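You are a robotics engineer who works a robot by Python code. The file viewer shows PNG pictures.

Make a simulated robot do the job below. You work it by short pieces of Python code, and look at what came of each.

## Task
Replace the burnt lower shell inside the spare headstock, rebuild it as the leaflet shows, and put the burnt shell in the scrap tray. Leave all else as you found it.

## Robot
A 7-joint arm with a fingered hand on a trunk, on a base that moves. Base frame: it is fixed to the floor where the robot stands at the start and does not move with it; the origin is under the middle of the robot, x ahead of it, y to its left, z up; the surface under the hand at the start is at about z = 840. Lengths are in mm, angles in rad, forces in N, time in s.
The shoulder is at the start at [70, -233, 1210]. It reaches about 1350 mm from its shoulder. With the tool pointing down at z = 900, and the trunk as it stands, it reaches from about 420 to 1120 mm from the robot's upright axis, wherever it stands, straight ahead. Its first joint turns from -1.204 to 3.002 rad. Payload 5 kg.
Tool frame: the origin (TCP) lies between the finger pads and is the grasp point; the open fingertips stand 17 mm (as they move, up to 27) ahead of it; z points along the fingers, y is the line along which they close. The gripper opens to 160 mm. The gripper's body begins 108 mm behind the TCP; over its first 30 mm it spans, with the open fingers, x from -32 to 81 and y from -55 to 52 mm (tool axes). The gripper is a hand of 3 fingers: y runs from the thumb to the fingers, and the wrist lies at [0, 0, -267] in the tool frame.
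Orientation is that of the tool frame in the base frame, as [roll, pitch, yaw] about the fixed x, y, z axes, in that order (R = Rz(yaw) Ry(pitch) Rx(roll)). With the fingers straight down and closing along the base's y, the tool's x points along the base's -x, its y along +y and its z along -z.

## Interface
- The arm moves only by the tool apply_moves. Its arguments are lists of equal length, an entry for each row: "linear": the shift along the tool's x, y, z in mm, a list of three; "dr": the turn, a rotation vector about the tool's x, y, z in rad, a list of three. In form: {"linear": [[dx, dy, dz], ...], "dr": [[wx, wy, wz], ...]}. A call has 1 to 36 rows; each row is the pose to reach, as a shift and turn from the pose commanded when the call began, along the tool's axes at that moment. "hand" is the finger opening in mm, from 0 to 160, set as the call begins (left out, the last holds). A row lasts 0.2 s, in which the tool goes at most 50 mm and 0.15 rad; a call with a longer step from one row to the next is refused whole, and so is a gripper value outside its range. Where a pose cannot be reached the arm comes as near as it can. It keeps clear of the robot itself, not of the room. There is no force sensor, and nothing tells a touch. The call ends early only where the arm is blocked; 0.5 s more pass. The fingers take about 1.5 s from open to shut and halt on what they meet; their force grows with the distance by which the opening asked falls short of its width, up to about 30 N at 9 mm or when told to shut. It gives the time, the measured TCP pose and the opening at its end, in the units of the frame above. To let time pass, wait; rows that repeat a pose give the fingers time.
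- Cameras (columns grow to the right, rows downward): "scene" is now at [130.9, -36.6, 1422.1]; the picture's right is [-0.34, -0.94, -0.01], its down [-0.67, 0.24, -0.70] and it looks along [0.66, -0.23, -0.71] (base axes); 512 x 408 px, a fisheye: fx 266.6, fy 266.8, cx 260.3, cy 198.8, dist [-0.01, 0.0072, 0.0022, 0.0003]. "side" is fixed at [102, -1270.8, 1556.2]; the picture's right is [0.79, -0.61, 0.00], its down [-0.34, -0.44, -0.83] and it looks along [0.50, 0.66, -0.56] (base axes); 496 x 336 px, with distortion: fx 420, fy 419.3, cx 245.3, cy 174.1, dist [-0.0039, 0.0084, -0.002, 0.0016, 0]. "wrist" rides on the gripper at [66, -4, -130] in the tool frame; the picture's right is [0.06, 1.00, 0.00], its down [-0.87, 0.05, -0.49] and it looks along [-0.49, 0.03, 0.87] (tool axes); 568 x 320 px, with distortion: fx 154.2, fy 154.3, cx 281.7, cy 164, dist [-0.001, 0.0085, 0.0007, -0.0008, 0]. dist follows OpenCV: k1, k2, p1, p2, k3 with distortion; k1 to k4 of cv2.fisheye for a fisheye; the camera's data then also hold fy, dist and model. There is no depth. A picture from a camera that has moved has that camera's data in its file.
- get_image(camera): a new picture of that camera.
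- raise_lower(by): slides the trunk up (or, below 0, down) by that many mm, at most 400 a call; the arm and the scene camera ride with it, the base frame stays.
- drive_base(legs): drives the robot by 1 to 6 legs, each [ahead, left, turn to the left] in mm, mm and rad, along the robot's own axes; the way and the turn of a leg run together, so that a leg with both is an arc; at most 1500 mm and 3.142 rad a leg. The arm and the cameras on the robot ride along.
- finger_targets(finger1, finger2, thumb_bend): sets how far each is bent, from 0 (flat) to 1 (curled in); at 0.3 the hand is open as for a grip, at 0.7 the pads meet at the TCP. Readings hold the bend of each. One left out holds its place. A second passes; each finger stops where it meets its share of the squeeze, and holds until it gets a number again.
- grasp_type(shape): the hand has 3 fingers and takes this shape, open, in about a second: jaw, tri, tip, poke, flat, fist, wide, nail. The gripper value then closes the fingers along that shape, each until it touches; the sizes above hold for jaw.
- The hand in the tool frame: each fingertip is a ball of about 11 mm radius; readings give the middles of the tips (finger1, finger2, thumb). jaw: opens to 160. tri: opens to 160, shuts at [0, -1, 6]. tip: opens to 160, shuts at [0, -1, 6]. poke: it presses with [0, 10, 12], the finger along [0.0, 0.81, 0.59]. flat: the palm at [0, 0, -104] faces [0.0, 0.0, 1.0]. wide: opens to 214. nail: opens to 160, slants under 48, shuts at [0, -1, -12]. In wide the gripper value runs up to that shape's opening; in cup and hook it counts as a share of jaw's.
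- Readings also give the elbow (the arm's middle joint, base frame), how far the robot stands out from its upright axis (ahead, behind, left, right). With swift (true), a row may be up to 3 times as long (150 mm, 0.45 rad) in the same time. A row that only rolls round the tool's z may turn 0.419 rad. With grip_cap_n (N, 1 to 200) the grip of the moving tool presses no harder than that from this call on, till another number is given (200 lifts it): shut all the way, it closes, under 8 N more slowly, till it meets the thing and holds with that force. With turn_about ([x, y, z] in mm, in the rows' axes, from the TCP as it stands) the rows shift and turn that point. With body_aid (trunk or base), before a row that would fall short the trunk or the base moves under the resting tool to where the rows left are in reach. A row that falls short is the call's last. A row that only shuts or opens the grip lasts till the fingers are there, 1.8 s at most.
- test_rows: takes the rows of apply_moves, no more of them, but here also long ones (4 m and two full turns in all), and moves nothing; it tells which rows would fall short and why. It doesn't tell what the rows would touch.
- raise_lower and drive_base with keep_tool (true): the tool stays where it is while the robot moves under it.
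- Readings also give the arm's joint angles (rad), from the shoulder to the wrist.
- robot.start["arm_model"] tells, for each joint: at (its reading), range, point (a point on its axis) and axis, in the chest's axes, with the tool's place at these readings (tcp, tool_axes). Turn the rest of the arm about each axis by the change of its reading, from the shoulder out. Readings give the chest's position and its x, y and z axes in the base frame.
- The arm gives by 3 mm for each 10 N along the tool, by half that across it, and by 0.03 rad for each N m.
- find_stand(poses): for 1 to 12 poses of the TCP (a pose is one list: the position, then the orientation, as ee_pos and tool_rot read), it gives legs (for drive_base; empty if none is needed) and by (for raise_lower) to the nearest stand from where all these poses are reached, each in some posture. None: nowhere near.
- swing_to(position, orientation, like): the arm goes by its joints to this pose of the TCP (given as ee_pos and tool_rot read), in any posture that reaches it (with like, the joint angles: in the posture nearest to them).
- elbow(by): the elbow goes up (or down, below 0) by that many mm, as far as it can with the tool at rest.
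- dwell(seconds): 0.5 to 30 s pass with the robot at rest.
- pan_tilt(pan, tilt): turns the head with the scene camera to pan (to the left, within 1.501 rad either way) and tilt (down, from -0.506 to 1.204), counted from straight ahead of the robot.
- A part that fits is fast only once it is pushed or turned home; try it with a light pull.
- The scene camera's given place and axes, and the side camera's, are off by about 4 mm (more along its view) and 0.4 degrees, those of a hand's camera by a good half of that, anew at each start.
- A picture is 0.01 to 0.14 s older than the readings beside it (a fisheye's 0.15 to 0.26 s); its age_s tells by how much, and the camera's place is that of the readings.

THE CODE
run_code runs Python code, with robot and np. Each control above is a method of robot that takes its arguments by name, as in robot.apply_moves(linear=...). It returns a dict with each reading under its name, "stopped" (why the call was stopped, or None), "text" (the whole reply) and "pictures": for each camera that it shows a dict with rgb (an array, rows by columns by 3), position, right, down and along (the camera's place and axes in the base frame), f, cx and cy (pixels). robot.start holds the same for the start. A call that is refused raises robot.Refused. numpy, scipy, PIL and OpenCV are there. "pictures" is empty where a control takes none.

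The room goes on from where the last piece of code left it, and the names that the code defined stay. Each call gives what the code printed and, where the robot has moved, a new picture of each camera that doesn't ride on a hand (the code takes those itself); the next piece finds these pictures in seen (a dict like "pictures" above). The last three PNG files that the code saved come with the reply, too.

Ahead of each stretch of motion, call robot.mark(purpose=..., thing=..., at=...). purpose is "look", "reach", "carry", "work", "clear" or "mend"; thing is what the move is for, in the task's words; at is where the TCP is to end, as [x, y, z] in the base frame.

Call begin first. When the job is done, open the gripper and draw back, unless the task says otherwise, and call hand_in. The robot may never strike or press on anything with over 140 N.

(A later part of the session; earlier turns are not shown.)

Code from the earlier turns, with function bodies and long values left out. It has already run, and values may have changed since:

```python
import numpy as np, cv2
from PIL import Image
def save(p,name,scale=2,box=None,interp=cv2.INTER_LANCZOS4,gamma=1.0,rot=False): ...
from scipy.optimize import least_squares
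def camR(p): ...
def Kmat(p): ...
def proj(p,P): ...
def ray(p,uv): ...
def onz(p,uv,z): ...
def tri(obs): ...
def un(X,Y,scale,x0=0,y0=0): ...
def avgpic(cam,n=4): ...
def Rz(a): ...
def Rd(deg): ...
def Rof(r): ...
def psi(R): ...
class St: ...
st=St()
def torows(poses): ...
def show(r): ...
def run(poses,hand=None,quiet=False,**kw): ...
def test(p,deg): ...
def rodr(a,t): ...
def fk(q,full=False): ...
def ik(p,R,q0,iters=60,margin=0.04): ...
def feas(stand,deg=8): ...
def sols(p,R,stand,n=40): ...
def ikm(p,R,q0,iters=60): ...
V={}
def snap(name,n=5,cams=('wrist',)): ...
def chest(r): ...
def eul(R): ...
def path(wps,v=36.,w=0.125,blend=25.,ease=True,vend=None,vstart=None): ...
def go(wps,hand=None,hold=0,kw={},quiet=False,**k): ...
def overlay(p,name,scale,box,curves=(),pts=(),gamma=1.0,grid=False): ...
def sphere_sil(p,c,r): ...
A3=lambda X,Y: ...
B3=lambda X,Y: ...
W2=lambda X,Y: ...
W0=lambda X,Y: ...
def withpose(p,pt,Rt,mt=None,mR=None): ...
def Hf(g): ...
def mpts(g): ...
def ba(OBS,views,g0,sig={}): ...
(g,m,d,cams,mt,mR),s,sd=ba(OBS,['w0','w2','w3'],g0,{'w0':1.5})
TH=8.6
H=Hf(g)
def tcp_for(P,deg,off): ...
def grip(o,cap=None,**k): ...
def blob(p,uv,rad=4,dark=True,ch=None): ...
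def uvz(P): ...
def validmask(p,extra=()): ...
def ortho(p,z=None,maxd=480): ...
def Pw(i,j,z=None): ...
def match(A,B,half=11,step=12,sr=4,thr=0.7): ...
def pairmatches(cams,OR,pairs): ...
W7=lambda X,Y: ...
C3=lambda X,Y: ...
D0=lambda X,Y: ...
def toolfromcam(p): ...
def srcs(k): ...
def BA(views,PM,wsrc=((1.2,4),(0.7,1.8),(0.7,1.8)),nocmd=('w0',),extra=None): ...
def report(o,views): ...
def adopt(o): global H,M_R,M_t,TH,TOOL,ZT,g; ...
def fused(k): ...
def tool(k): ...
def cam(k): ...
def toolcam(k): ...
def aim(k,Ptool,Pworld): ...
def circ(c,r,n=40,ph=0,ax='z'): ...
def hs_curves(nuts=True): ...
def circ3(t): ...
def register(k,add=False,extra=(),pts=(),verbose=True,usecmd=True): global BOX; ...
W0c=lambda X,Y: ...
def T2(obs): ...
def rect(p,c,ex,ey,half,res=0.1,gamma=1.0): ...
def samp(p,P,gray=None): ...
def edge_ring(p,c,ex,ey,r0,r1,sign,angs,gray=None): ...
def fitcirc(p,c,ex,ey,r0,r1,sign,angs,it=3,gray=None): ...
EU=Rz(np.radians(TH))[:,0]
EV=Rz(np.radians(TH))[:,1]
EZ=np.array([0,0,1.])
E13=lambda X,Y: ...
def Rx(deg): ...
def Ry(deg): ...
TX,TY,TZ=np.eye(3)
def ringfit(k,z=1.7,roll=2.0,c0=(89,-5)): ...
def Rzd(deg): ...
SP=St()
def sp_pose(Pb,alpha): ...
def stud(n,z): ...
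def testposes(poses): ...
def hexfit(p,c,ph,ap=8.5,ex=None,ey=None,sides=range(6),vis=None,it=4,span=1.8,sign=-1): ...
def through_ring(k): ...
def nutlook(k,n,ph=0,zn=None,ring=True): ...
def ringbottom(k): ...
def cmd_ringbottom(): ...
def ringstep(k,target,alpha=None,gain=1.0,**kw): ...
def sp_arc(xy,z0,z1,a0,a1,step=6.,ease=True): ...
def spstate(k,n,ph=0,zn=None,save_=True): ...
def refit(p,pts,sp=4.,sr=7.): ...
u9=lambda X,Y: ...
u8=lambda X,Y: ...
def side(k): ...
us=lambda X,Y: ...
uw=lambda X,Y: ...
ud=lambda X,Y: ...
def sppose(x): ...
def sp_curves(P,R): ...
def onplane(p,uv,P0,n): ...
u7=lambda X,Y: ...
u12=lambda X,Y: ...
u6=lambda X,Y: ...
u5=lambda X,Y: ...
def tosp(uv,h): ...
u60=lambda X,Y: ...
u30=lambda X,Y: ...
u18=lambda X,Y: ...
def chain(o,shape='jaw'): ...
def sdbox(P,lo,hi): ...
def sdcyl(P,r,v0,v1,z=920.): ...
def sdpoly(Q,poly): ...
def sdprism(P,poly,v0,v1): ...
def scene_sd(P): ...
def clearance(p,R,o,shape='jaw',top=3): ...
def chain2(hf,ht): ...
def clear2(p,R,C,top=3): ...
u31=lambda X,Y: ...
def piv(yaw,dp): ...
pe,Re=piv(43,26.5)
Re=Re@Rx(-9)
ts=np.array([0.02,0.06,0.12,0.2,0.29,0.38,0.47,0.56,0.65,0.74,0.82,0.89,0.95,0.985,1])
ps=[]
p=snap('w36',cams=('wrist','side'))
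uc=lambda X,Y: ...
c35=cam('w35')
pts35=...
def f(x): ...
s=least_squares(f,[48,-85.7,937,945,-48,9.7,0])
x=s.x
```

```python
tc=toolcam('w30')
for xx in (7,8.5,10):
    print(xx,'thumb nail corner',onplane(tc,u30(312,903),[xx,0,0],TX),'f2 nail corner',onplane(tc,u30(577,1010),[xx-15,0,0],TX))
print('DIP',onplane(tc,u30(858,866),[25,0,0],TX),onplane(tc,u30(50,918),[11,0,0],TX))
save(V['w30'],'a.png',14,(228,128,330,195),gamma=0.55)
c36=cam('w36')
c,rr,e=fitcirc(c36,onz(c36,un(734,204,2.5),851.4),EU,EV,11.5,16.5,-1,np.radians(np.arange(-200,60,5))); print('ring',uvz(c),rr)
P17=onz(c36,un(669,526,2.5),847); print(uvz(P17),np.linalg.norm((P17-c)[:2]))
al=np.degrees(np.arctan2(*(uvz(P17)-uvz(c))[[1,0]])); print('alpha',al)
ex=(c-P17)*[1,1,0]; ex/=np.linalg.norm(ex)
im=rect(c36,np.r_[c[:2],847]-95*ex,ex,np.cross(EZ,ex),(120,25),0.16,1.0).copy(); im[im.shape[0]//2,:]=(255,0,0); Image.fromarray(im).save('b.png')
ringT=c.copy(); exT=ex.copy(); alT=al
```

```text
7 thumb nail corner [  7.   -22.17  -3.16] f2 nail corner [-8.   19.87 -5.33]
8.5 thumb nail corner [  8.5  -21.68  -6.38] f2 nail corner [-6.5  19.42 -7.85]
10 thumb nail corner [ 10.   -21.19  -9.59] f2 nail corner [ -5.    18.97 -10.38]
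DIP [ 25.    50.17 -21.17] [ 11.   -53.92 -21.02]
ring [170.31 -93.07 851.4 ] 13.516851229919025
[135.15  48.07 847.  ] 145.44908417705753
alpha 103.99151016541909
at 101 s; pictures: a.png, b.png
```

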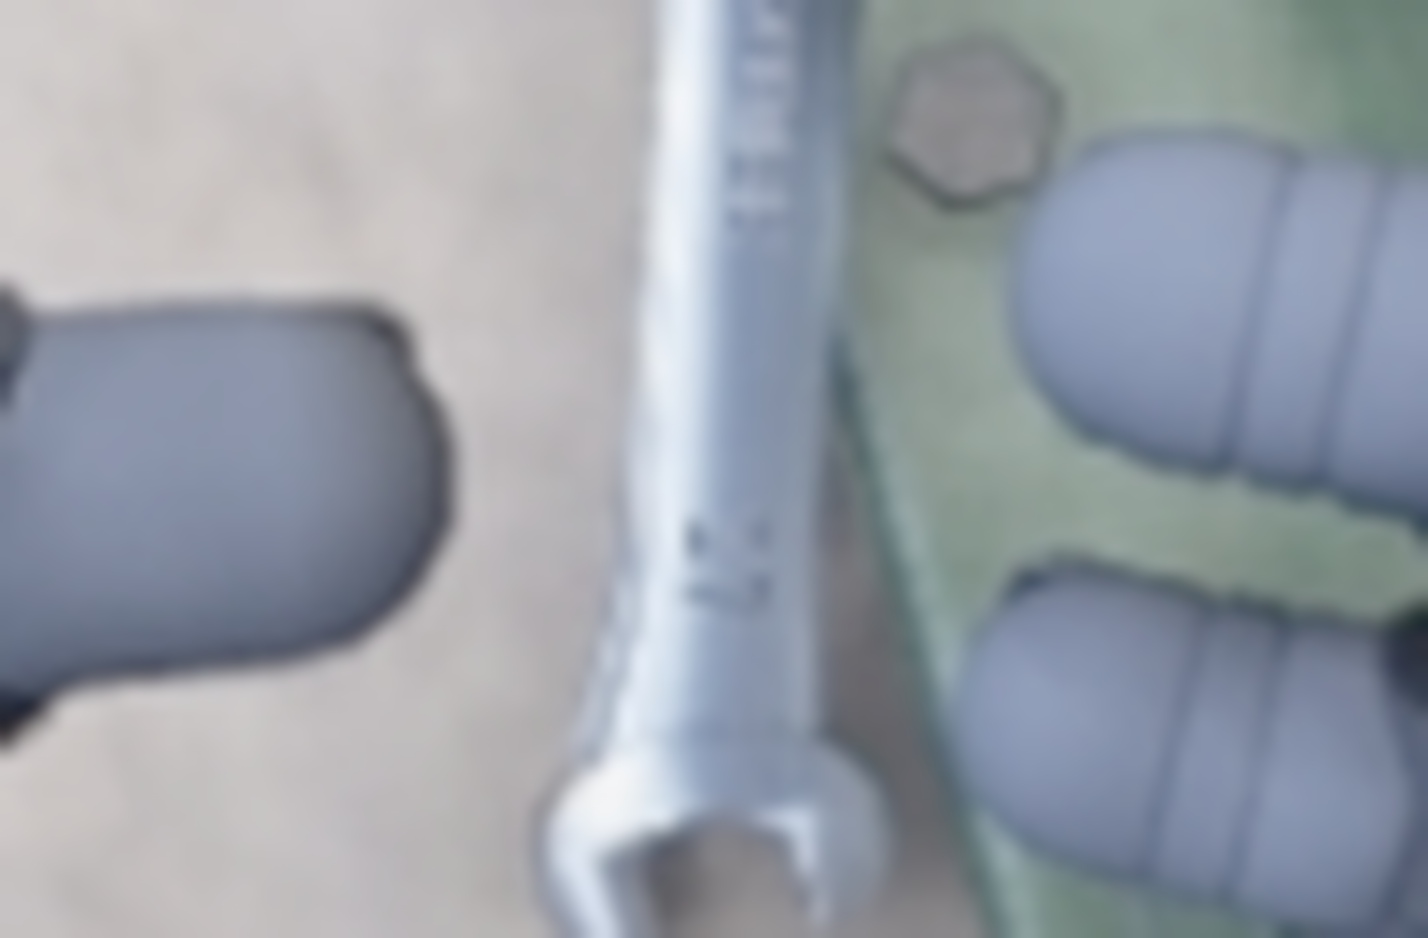

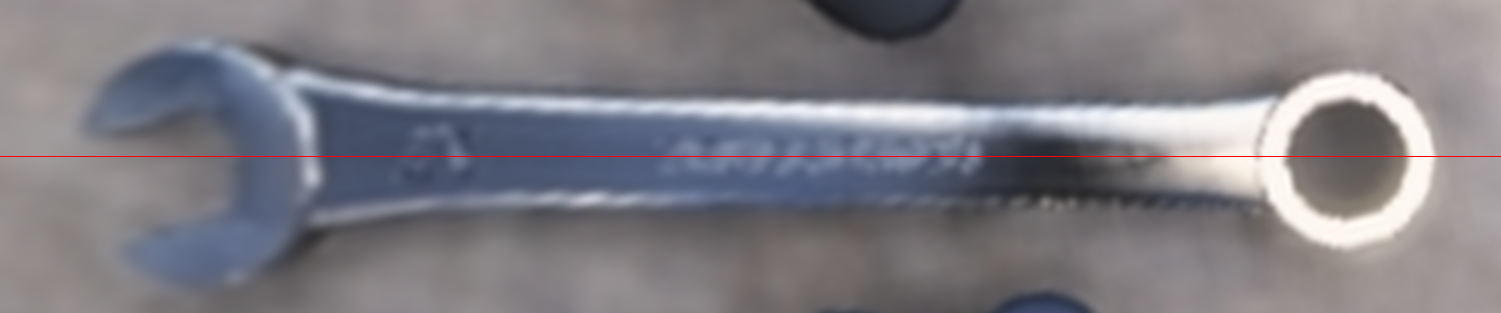

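```python
Rg=Rd(TH+alT); gp=np.r_[(ringT-89*exT)[:2],0]-0.5*np.cross(EZ,exT)*-1*0
pb=np.r_[gp[:2],905]+22*EU
print(clear2(pb,Rg,chain2(91,92)+[0,0,10,0],2))
robot.mark(purpose='reach',thing='spanner',at=[gp[0],gp[1],841])
r=go([(st.p+[0,0,20],st.R),(pb,Rg)],v=20,blend=10)
r=robot.grasp_type(shape='nail'); st.r=r
tp=np.r_[gp[:2],853]+Rg@[0,0.8,0]
ps=path([(tp+[0,0,22],Rg),(tp,Rg)],v=11,blend=10); ps=[(st.p.copy(),st.R.copy())]*2+ps+[ps[-1]]
r=run(ps,hand=27,grip_cap_n=30)
p=snap('w37',cams=('wrist','side')); register('w37')
save(p,'a.png',6,(225,0,345,250),gamma=0.8); save(V['w37_side'],'b.png',14,(180,145,265,210),gamma=0.7)
```

```text
[(9.3, 'cap2', [15.0, 112.0, -1.0]), (9.6, 'base', [-15.0, 90.0, 27.0])]
t 102.3 stop None pos [ 663.9 -435.6  904.8] psi 112.68 err [ 1.83  1.04 -0.2 ] rot mrad [-0.3  5.9  3.6] open 39.1 tips [[16.0, 30.3, 6.7], [-14.8, 28.7, 5.9], [0.3, -31.2, 5.5]] q [ 1.59  0.82 -2.09  1.63 -1.07 -0.02 -1.17]
t 108.0 stop None pos [ 640.7 -441.   853.1] psi 112.68 err [ 1.13 -0.81  0.1 ] rot mrad [-0.3  5.9  3.6] open 28.0 tips [[14.7, 24.2, -11.3], [-15.2, 24.8, -11.9], [0.0, -24.1, -13.7]] q [ 1.53  0.83 -2.12  1.63 -1.   -0.06 -1.18]
w37 matches 95 corr [-0.12  0.91 -0.11 -0.2   0.47  1.95] res px 0.43 actual-cmd [-0.19  0.04 -0.01] [-0.9  6.   6.2]
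at 108 s; pictures: scene, side, a.png, b.png
```

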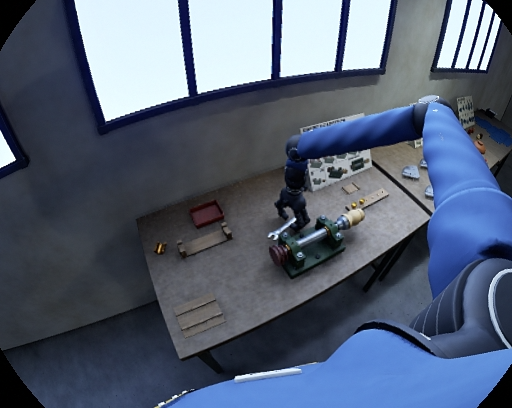

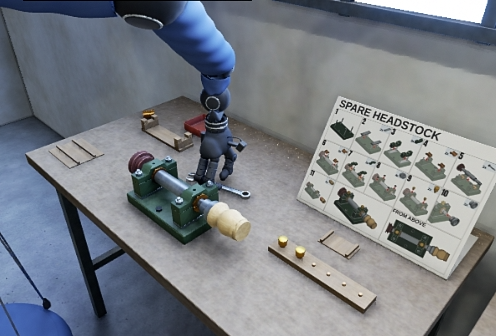

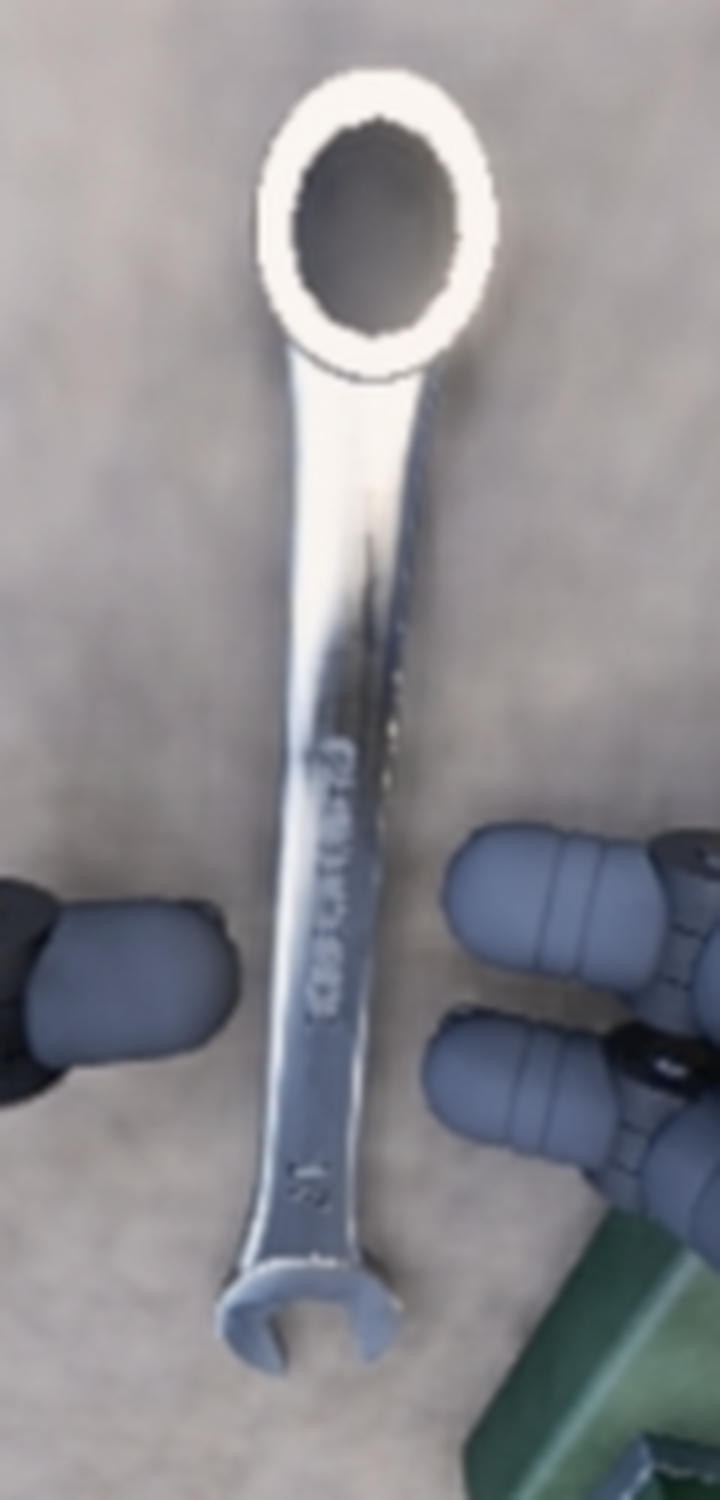

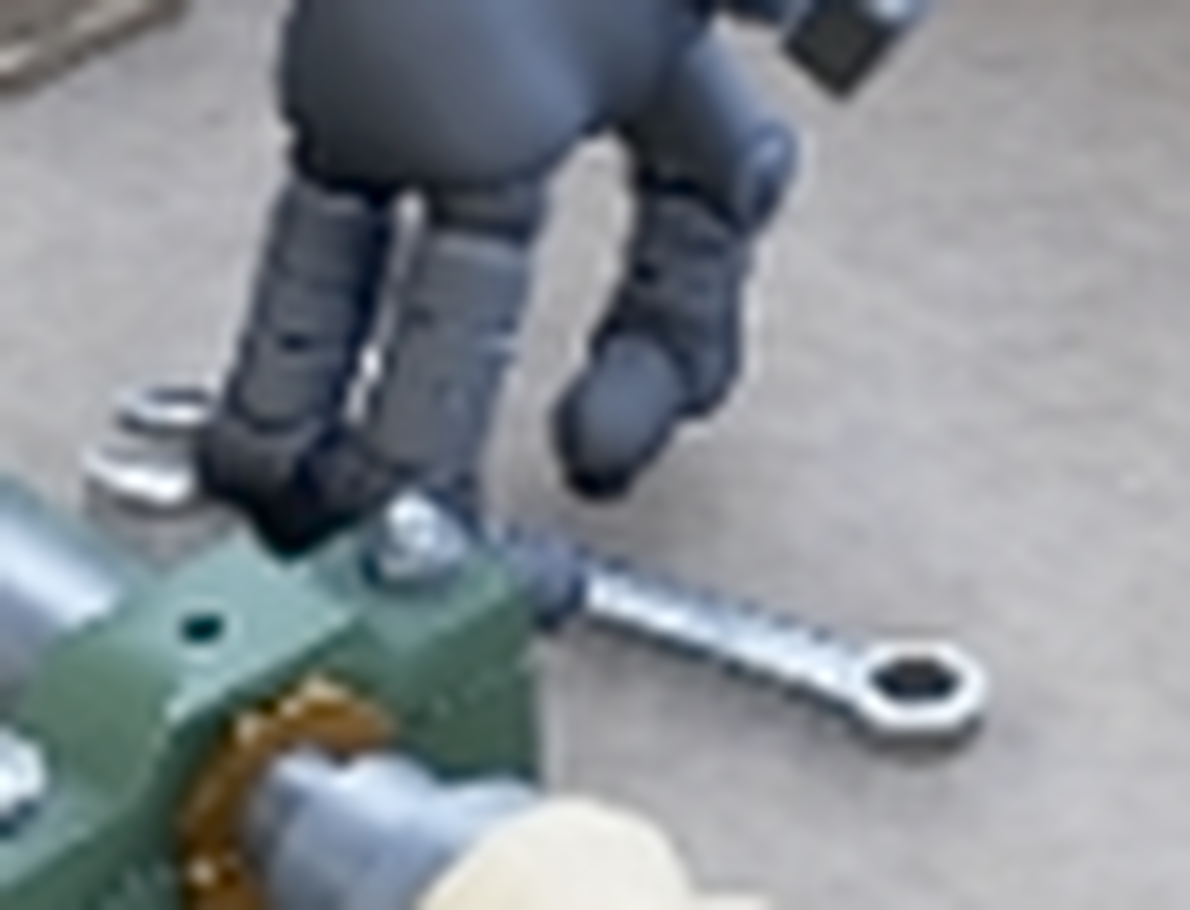

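```python
import inspect
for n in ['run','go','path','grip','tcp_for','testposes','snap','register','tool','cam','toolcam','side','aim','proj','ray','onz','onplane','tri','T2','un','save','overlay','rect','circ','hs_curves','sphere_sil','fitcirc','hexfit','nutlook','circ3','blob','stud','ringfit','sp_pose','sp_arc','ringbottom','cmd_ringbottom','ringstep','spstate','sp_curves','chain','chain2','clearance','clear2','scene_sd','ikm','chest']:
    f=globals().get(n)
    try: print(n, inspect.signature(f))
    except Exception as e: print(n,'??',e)
print(st.p, psi(st.R)); print(st.r['text'])
print(g); print(SP.__dict__ if hasattr(SP,'__dict__') else SP)
```

```text
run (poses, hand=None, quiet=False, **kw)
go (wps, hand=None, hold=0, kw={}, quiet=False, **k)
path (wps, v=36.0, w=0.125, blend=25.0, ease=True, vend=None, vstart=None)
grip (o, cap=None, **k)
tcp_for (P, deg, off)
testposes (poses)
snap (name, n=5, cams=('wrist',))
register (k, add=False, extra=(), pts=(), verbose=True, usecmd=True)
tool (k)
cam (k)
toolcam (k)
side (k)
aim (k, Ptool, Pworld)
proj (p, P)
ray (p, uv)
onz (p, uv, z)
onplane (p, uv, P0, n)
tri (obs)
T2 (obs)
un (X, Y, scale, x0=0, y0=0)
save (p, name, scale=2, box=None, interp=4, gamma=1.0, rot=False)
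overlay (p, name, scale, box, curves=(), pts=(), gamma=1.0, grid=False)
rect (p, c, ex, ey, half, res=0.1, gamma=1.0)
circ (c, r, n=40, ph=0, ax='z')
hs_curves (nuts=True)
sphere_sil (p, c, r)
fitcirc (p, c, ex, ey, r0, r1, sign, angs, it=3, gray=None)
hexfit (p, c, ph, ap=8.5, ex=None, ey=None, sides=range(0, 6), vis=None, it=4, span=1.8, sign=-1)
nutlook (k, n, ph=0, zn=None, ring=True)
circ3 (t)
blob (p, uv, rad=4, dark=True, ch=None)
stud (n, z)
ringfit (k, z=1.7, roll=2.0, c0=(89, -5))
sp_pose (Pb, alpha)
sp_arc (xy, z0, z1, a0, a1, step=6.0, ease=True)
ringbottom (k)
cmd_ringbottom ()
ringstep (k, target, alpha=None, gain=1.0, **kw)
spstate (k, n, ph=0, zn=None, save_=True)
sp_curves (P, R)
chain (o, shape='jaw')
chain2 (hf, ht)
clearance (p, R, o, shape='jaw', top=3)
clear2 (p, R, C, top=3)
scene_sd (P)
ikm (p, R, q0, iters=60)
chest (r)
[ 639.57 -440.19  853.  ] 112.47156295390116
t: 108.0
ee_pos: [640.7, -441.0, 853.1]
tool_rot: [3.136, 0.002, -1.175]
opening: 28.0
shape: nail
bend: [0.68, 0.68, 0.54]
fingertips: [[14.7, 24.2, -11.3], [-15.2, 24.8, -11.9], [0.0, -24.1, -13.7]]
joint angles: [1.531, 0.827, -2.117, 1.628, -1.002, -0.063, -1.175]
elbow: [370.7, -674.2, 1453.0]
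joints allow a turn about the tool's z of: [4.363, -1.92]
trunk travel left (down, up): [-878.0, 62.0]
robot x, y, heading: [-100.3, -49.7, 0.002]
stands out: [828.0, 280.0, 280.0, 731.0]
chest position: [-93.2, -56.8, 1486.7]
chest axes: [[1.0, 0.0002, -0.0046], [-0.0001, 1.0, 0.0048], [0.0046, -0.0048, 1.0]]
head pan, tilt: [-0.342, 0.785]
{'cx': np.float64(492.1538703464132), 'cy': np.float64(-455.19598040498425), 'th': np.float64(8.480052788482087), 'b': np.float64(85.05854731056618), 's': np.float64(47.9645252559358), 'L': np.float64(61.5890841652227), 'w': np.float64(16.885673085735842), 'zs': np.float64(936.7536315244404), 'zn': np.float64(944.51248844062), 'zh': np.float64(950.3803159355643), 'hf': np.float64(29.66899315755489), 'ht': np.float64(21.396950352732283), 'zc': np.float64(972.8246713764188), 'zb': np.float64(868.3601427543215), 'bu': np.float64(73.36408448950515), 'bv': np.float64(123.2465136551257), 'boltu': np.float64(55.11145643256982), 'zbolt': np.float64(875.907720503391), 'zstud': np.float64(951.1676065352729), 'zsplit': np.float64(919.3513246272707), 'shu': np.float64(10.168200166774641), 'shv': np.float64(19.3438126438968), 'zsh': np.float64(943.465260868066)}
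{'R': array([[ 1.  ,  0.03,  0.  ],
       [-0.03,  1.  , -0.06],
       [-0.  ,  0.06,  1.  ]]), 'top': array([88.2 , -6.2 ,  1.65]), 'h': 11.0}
at 108 s; pictures: none, as the robot has not moved
```

```python
snap('w38',3,cams=('wrist','side','scene'))
save(V['w38'],'a.png',2)
save(V['w38_side'],'b.png',2)
print([k for k in V.keys()][-6:])
try:
    save(V['w38_scene'],'c.png',2)
except Exception as e: print(e)
```

```text
['w36_side', 'w37', 'w37_side', 'w38', 'w38_side', 'w38_scene']
at 108 s; pictures: a.png, b.png, c.png
```

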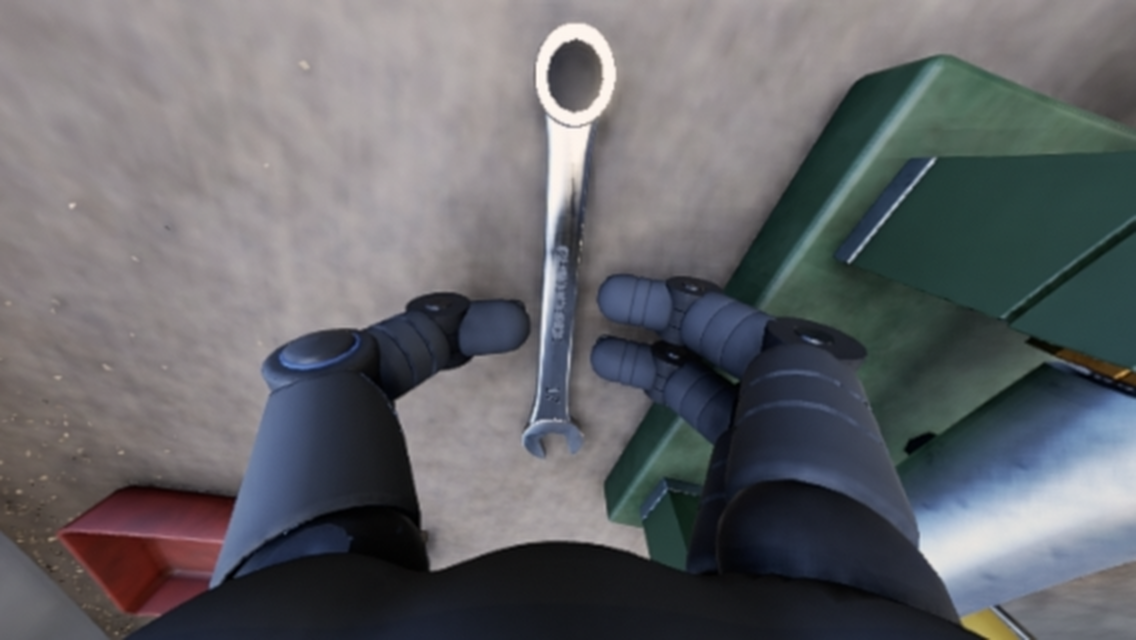

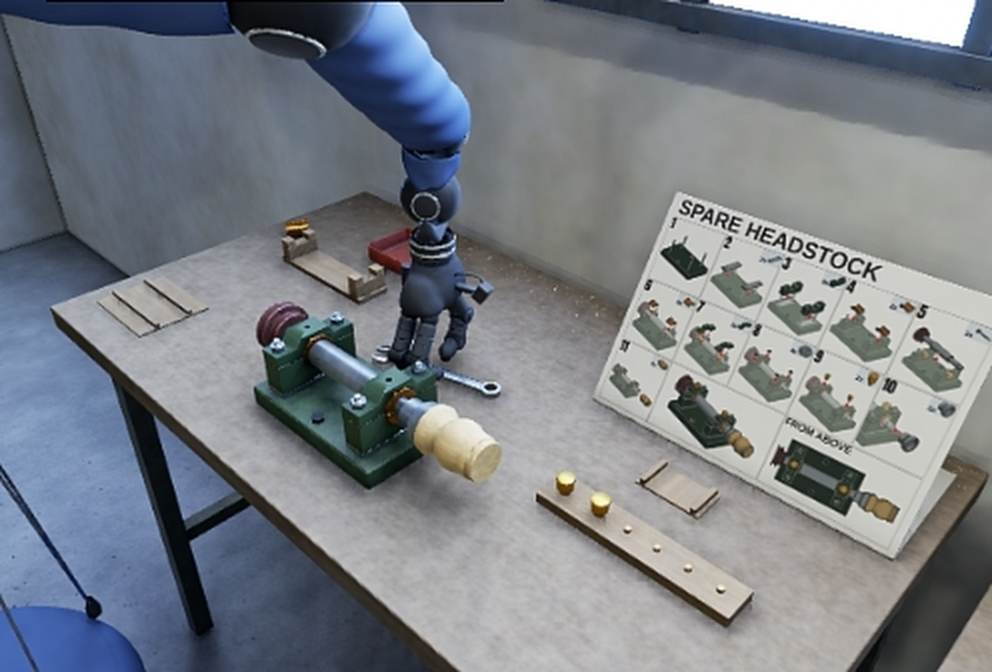

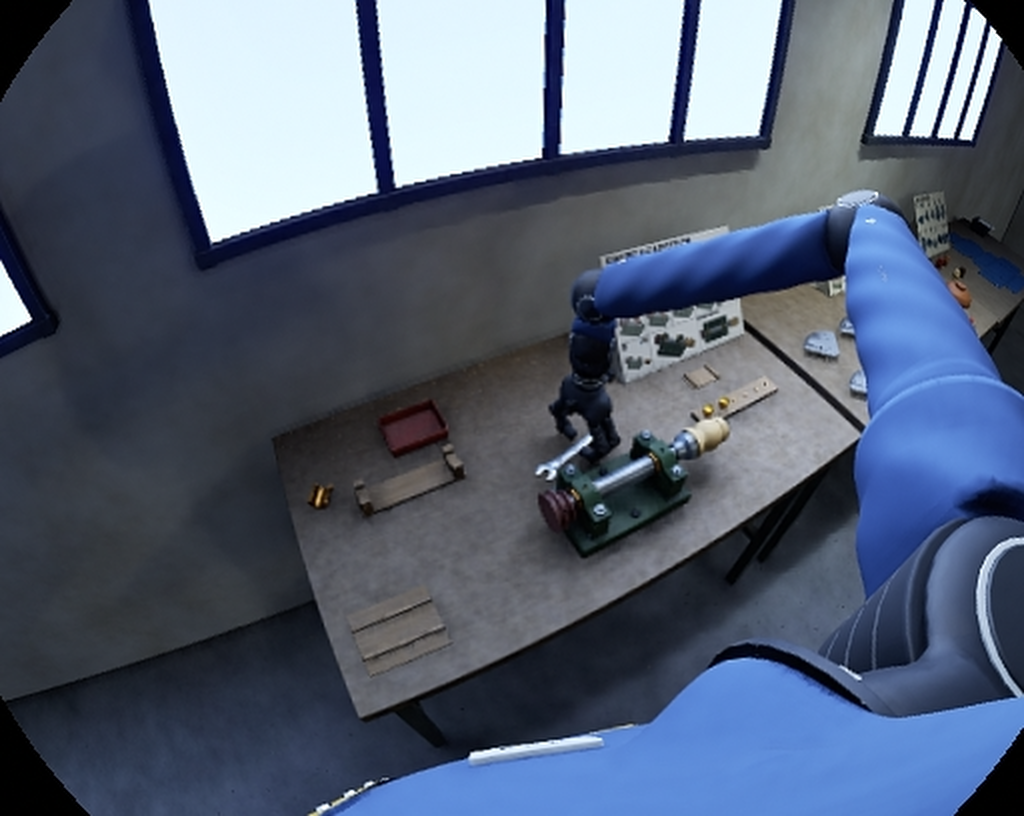

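```python
p=st.p.copy(); p[2]=840.8
robot.mark(purpose="reach",thing="spanner",at=list(map(float,p)))
r=go([(p,st.R)],v=8)
snap('w39',3,cams=('wrist','side')); register('w39')
print(tool('w39')[0])
save(V['w39'],'a.png',5,(200,100,370,220))
```

```text
t 109.3 stop None pos [ 639.8 -440.5  840.3] psi 112.68 err [ 0.23 -0.31 -0.5 ] rot mrad [-0.3  5.9  3.6] open 28.0 tips [[14.7, 24.2, -11.3], [-15.2, 24.8, -11.9], [0.0, -24.1, -13.7]] q [ 1.51  0.82 -2.12  1.61 -0.99 -0.07 -1.18]
w39 matches 88 corr [-0.08  0.8   0.59 -0.82 -0.06  3.57] res px 0.39 actual-cmd [-0.11 -0.05 -0.05] [-1.5  5.   5.9]
[ 639.46 -440.24  840.75]
at 109 s; pictures: scene, side, a.png
```

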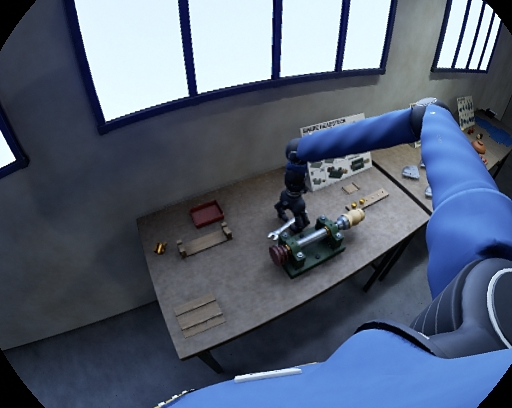

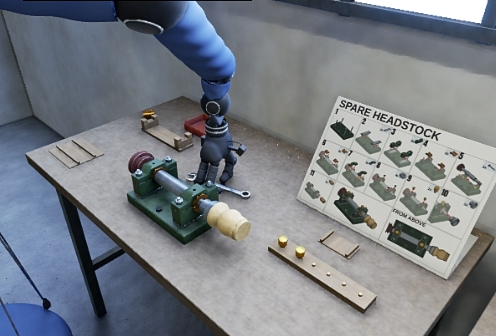

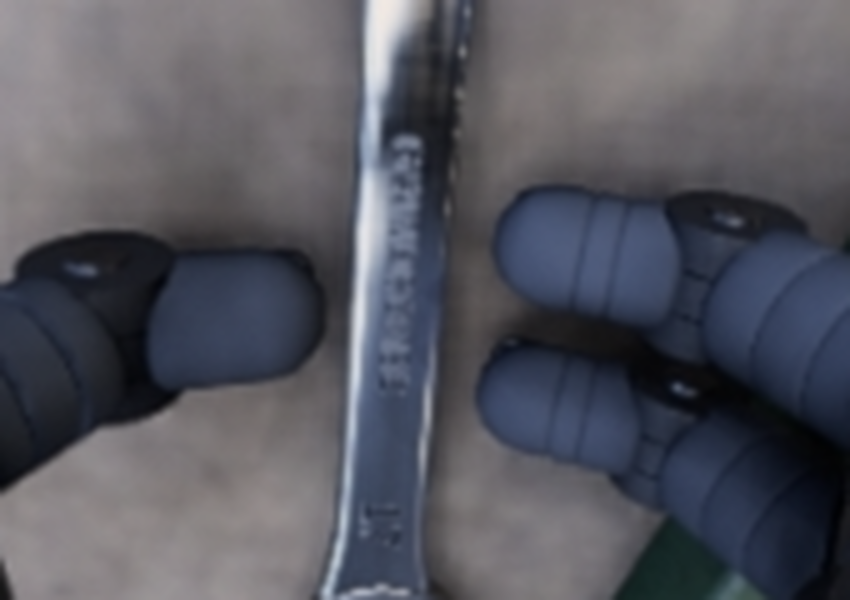

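```python
p=st.p.copy(); p[2]=839.8
robot.mark(purpose="reach",thing="spanner",at=list(map(float,p)))
r=run([(p,st.R)]*8,hand=0,grip_cap_n=5)
print(r['text'])
snap('w40',3,cams=('wrist','side')); register('w40')
print(tool('w40')[0])
save(V['w40'],'a.png',5,(200,100,370,220))
save(V['w40'],'b.png',2)
```

```text
t 111.7 stop None pos [ 639.2 -440.1  839.5] psi 112.68 err [-0.37  0.09 -0.3 ] rot mrad [0.5 4.1 3.6] open 10.6 tips [[15.2, 14.0, -12.5], [-15.0, 13.3, -11.3], [-0.5, -19.1, -13.8]] q [ 1.51  0.82 -2.12  1.61 -0.99 -0.07 -1.18]
t: 111.7
ee_pos: [639.2, -440.1, 839.5]
tool_rot: [3.138, 0.002, -1.175]
opening: 10.6
shape: nail
bend: [0.73, 0.73, 0.57]
fingertips: [[15.2, 14.0, -12.5], [-15.0, 13.3, -11.3], [-0.5, -19.1, -13.8]]
joint angles: [1.511, 0.82, -2.117, 1.613, -0.986, -0.068, -1.182]
elbow: [375.2, -673.3, 1441.5]
joints allow a turn about the tool's z of: [4.363, -1.92]
trunk travel left (down, up): [-878.0, 62.0]
robot x, y, heading: [-100.3, -49.7, 0.002]
stands out: [825.0, 280.0, 280.0, 728.0]
chest position: [-94.1, -57.3, 1486.6]
chest axes: [[1.0, 0.0002, -0.0044], [-0.0002, 1.0, 0.0047], [0.0044, -0.0047, 1.0]]
head pan, tilt: [-0.342, 0.785]
w40 matches 88 corr [-0.28  1.29  0.28 -0.94  1.03  2.07] res px 0.41 actual-cmd [-0.64  0.93  0.27] [-1.6  3.6  5.7]
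[ 638.93 -439.26  840.07]
at 112 s; pictures: scene, side, a.png, b.png
```

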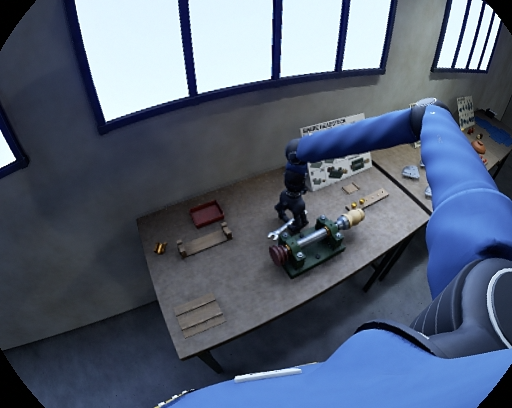

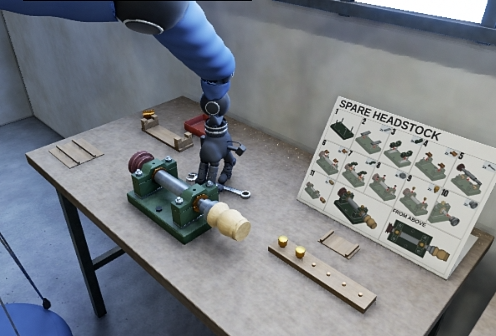

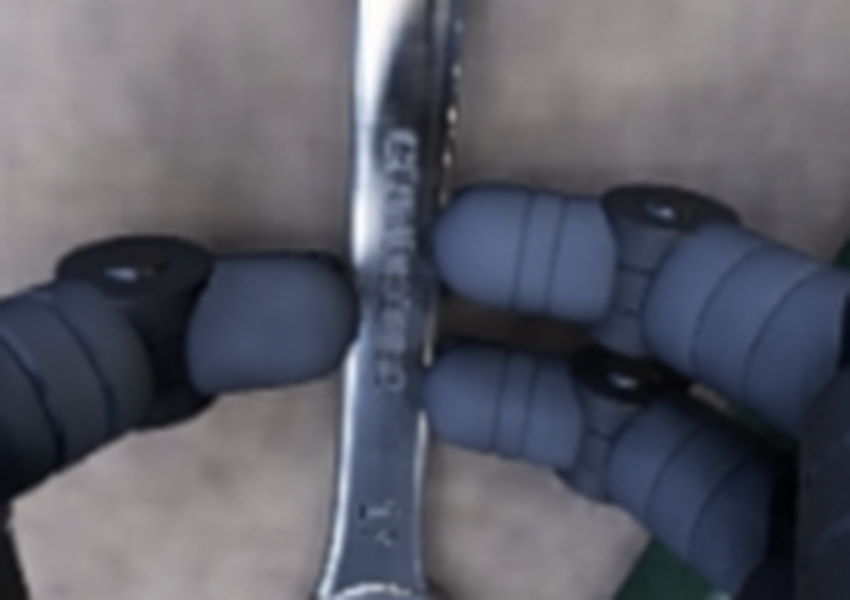

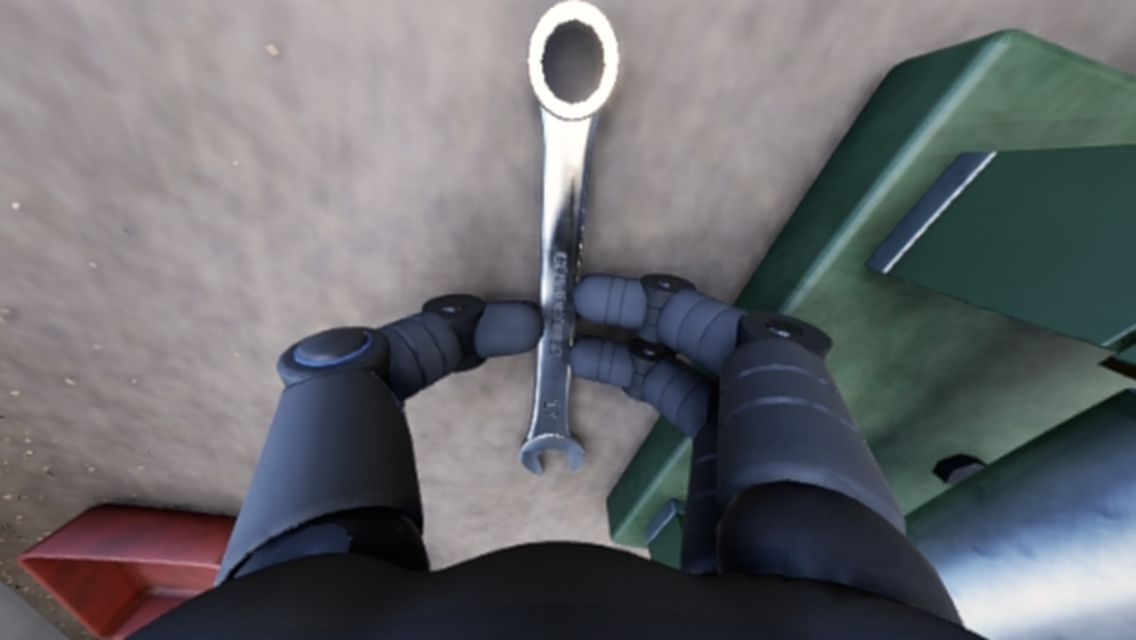

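```python
p=st.p.copy()
robot.mark(purpose="carry",thing="spanner",at=list(map(float,p+[0,0,10])))
r=run([(p+[0,0,4],st.R),(p+[0,0,10],st.R)])
snap('w41',3,cams=('wrist','side')); register('w41')
print(tool('w41')[0])
save(V['w41'],'a.png',5,(200,100,370,220))
save(V['w41'],'b.png',2)
save(V['w41_side'],'c.png',8,(170,150,270,215))
```

```text
t 112.6 stop None pos [ 639.4 -440.1  848.6] psi 112.68 err [-0.17  0.09 -1.2 ] rot mrad [-0.3  5.9  3.6] open 10.3 tips [[15.2, 14.0, -12.5], [-15.0, 13.3, -11.3], [0.0, -18.9, -12.4]] q [ 1.52  0.83 -2.11  1.62 -1.   -0.07 -1.18]
w41 matches 93 corr [-0.53  0.69 -0.78 -0.73  0.38  2.8 ] res px 0.43 actual-cmd [-0.83  0.63 -1.31] [-1.6  5.3  6.1]
[ 638.74 -439.57  848.49]
at 113 s; pictures: scene, side, a.png, b.png, c.png
```

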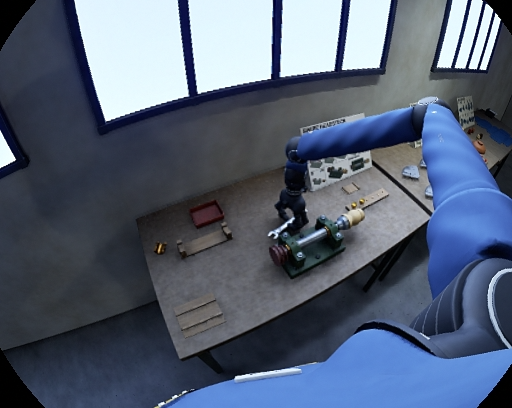

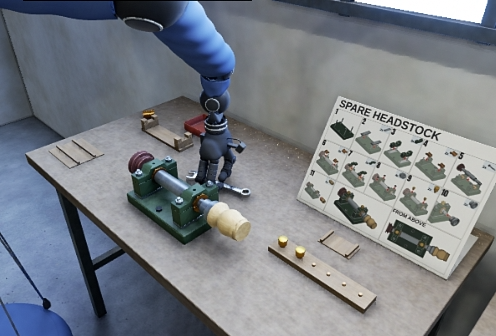

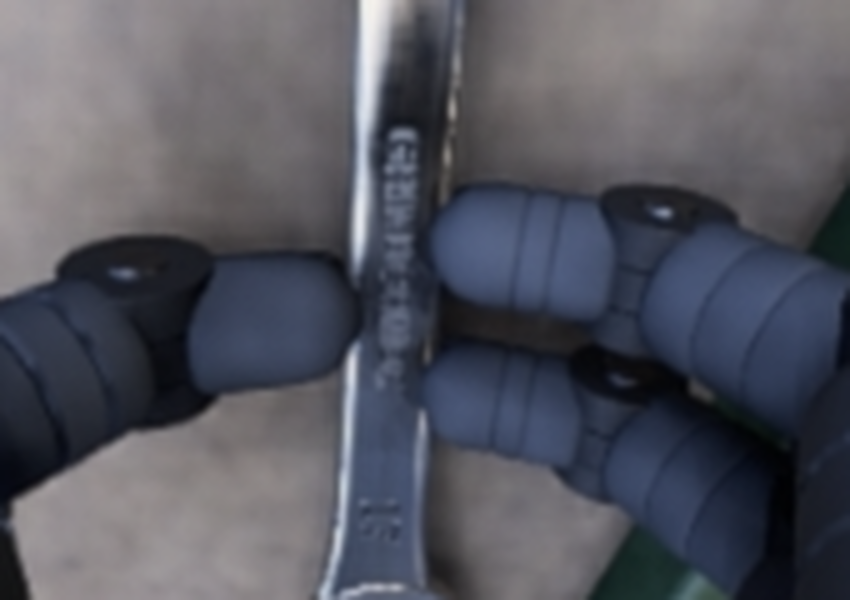

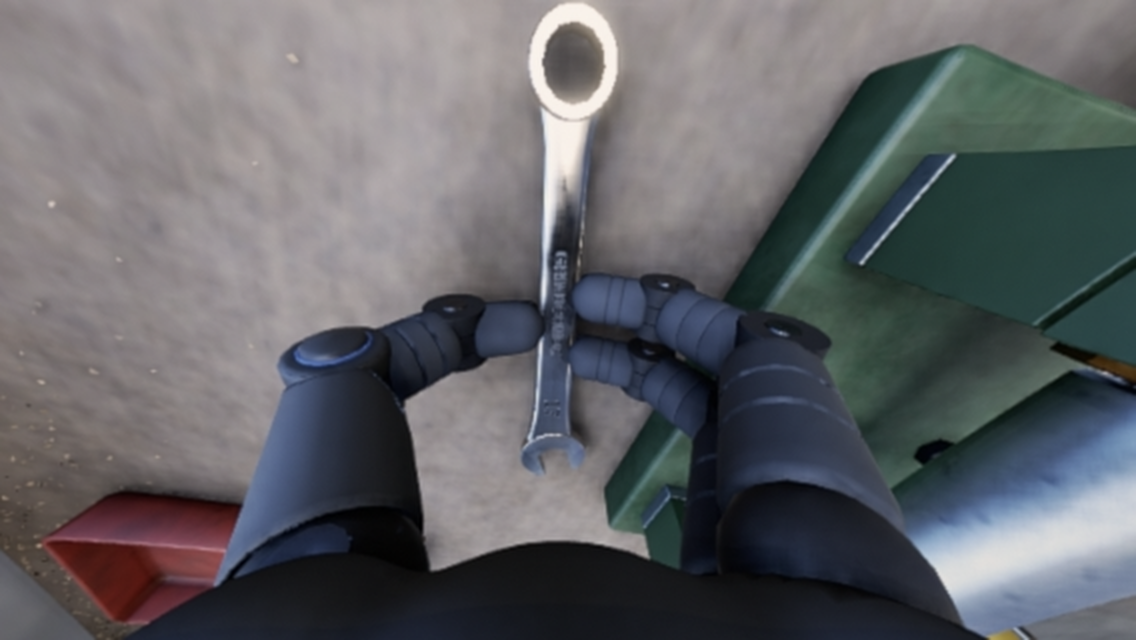

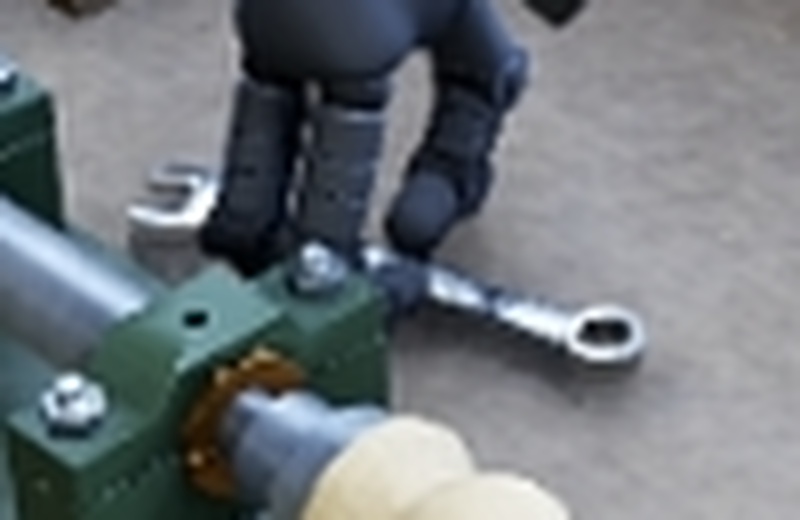

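```python
p=st.p.copy()
robot.mark(purpose="carry",thing="spanner",at=list(map(float,p+[0,0,3])))
r=run([(p+[0,0,1.],st.R),(p+[0,0,2],st.R),(p+[0,0,3],st.R)],grip_cap_n=18)
snap('w42',3,cams=('wrist','side')); register('w42')
print(tool('w42')[0])
save(V['w42'],'a.png',5,(200,100,370,220))
save(V['w42'],'b.png',2)
save(V['w42_side'],'c.png',8,(170,150,270,215))
```

```text
t 113.4 stop None pos [ 639.2 -441.8  853.8] psi 112.68 err [-0.37 -1.61  1.  ] rot mrad [-0.3  5.9  3.6] open 8.1 tips [[14.6, 13.9, -10.8], [-15.0, 13.3, -11.3], [0.0, -18.9, -12.4]] q [ 1.53  0.83 -2.11  1.63 -1.   -0.07 -1.18]
w42 matches 99 corr [ 0.07  1.12 -0.9  -0.68  0.44  1.91] res px 0.42 actual-cmd [-0.48 -0.38 -0.72] [-1.9  5.5  5.7]
[ 639.09 -440.58  852.08]
at 113 s; pictures: scene, side, a.png, b.png, c.png
```

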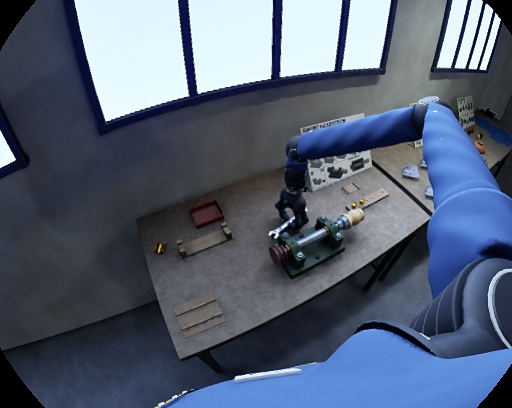

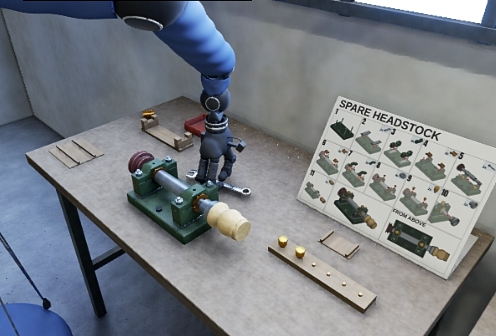

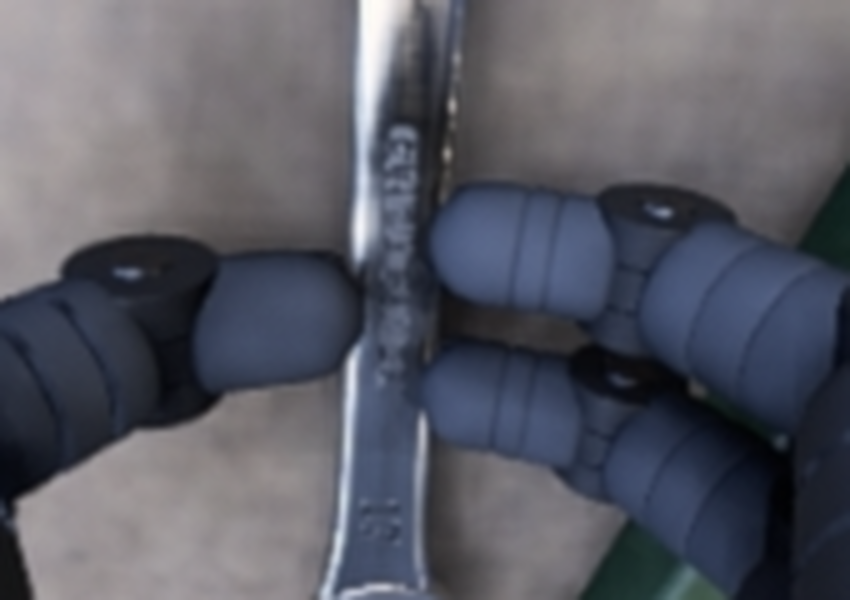

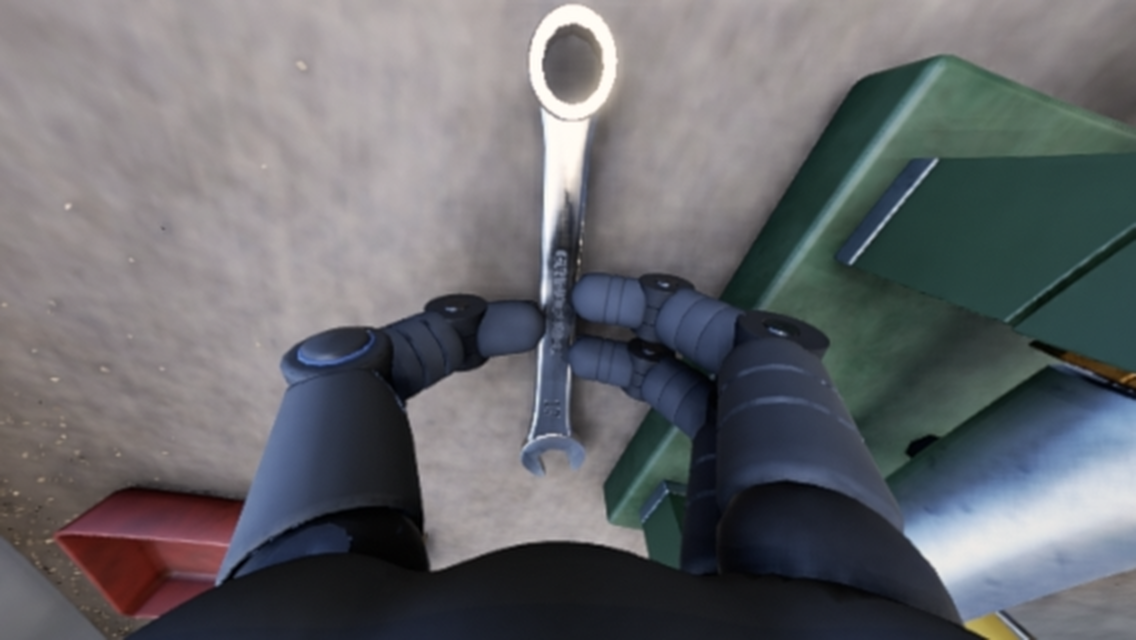

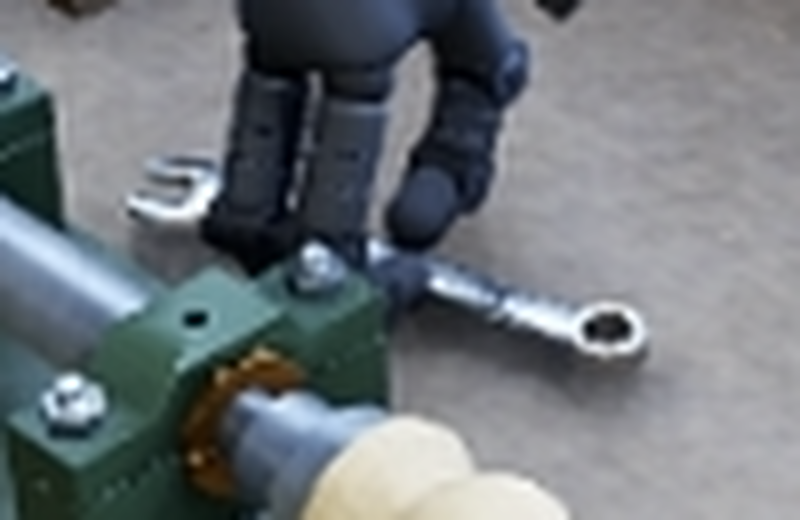

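```python
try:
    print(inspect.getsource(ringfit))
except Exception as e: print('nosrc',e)
import dis
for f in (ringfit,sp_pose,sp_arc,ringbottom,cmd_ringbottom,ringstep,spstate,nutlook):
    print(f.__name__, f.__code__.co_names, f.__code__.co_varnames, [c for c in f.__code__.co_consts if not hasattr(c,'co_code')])
for k,z in (('w40',-11.3),('w41',-11.0),('w42',-10.8)):
    print(k, ringfit(k,z=z,roll=0.0,c0=(89,-3)))
```

```text
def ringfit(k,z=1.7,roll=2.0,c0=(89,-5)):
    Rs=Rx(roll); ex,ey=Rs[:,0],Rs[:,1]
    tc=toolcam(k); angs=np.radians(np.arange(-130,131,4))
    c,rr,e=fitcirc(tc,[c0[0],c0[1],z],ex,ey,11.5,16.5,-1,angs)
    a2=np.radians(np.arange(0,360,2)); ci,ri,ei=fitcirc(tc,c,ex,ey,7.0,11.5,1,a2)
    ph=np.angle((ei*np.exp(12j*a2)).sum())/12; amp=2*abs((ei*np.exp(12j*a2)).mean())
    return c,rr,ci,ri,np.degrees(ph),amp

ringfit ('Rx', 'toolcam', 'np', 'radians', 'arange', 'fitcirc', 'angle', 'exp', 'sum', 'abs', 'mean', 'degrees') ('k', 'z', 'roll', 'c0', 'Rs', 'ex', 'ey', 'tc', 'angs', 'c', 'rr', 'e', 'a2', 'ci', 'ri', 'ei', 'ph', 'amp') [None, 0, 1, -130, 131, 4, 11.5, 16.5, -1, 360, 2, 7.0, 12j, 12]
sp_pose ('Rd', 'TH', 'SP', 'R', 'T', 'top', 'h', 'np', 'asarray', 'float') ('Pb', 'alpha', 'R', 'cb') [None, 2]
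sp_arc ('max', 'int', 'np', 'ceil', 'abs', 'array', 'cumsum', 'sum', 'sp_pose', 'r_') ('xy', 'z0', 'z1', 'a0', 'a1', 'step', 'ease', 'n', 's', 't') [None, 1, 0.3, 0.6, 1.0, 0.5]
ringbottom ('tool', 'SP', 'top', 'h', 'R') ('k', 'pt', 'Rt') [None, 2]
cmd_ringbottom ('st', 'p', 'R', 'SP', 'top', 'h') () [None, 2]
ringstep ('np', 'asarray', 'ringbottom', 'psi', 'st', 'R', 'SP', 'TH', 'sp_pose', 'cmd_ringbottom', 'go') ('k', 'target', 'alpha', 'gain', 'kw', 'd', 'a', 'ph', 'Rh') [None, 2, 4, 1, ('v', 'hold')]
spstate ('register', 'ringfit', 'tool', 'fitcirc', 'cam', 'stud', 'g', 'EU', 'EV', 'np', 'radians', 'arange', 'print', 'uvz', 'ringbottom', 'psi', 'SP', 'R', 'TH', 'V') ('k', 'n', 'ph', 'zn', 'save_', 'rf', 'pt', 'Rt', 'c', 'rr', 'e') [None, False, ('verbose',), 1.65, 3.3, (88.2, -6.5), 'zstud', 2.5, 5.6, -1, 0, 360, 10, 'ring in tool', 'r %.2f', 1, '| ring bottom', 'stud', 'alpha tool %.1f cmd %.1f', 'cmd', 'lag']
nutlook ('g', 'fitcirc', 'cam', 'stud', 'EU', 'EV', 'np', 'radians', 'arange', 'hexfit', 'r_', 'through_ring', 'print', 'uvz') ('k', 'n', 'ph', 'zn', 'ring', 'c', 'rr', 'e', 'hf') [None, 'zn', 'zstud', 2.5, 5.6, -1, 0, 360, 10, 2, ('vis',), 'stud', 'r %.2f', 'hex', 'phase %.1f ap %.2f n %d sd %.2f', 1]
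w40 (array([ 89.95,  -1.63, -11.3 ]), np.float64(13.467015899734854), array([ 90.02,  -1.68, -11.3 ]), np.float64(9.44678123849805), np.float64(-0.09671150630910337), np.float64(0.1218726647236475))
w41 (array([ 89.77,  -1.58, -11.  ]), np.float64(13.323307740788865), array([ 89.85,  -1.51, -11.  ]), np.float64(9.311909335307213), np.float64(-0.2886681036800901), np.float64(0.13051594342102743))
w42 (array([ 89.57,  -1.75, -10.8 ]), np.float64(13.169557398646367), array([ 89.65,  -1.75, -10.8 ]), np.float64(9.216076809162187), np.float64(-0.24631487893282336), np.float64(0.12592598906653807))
at 113 s; pictures: none, as the robot has not moved
```

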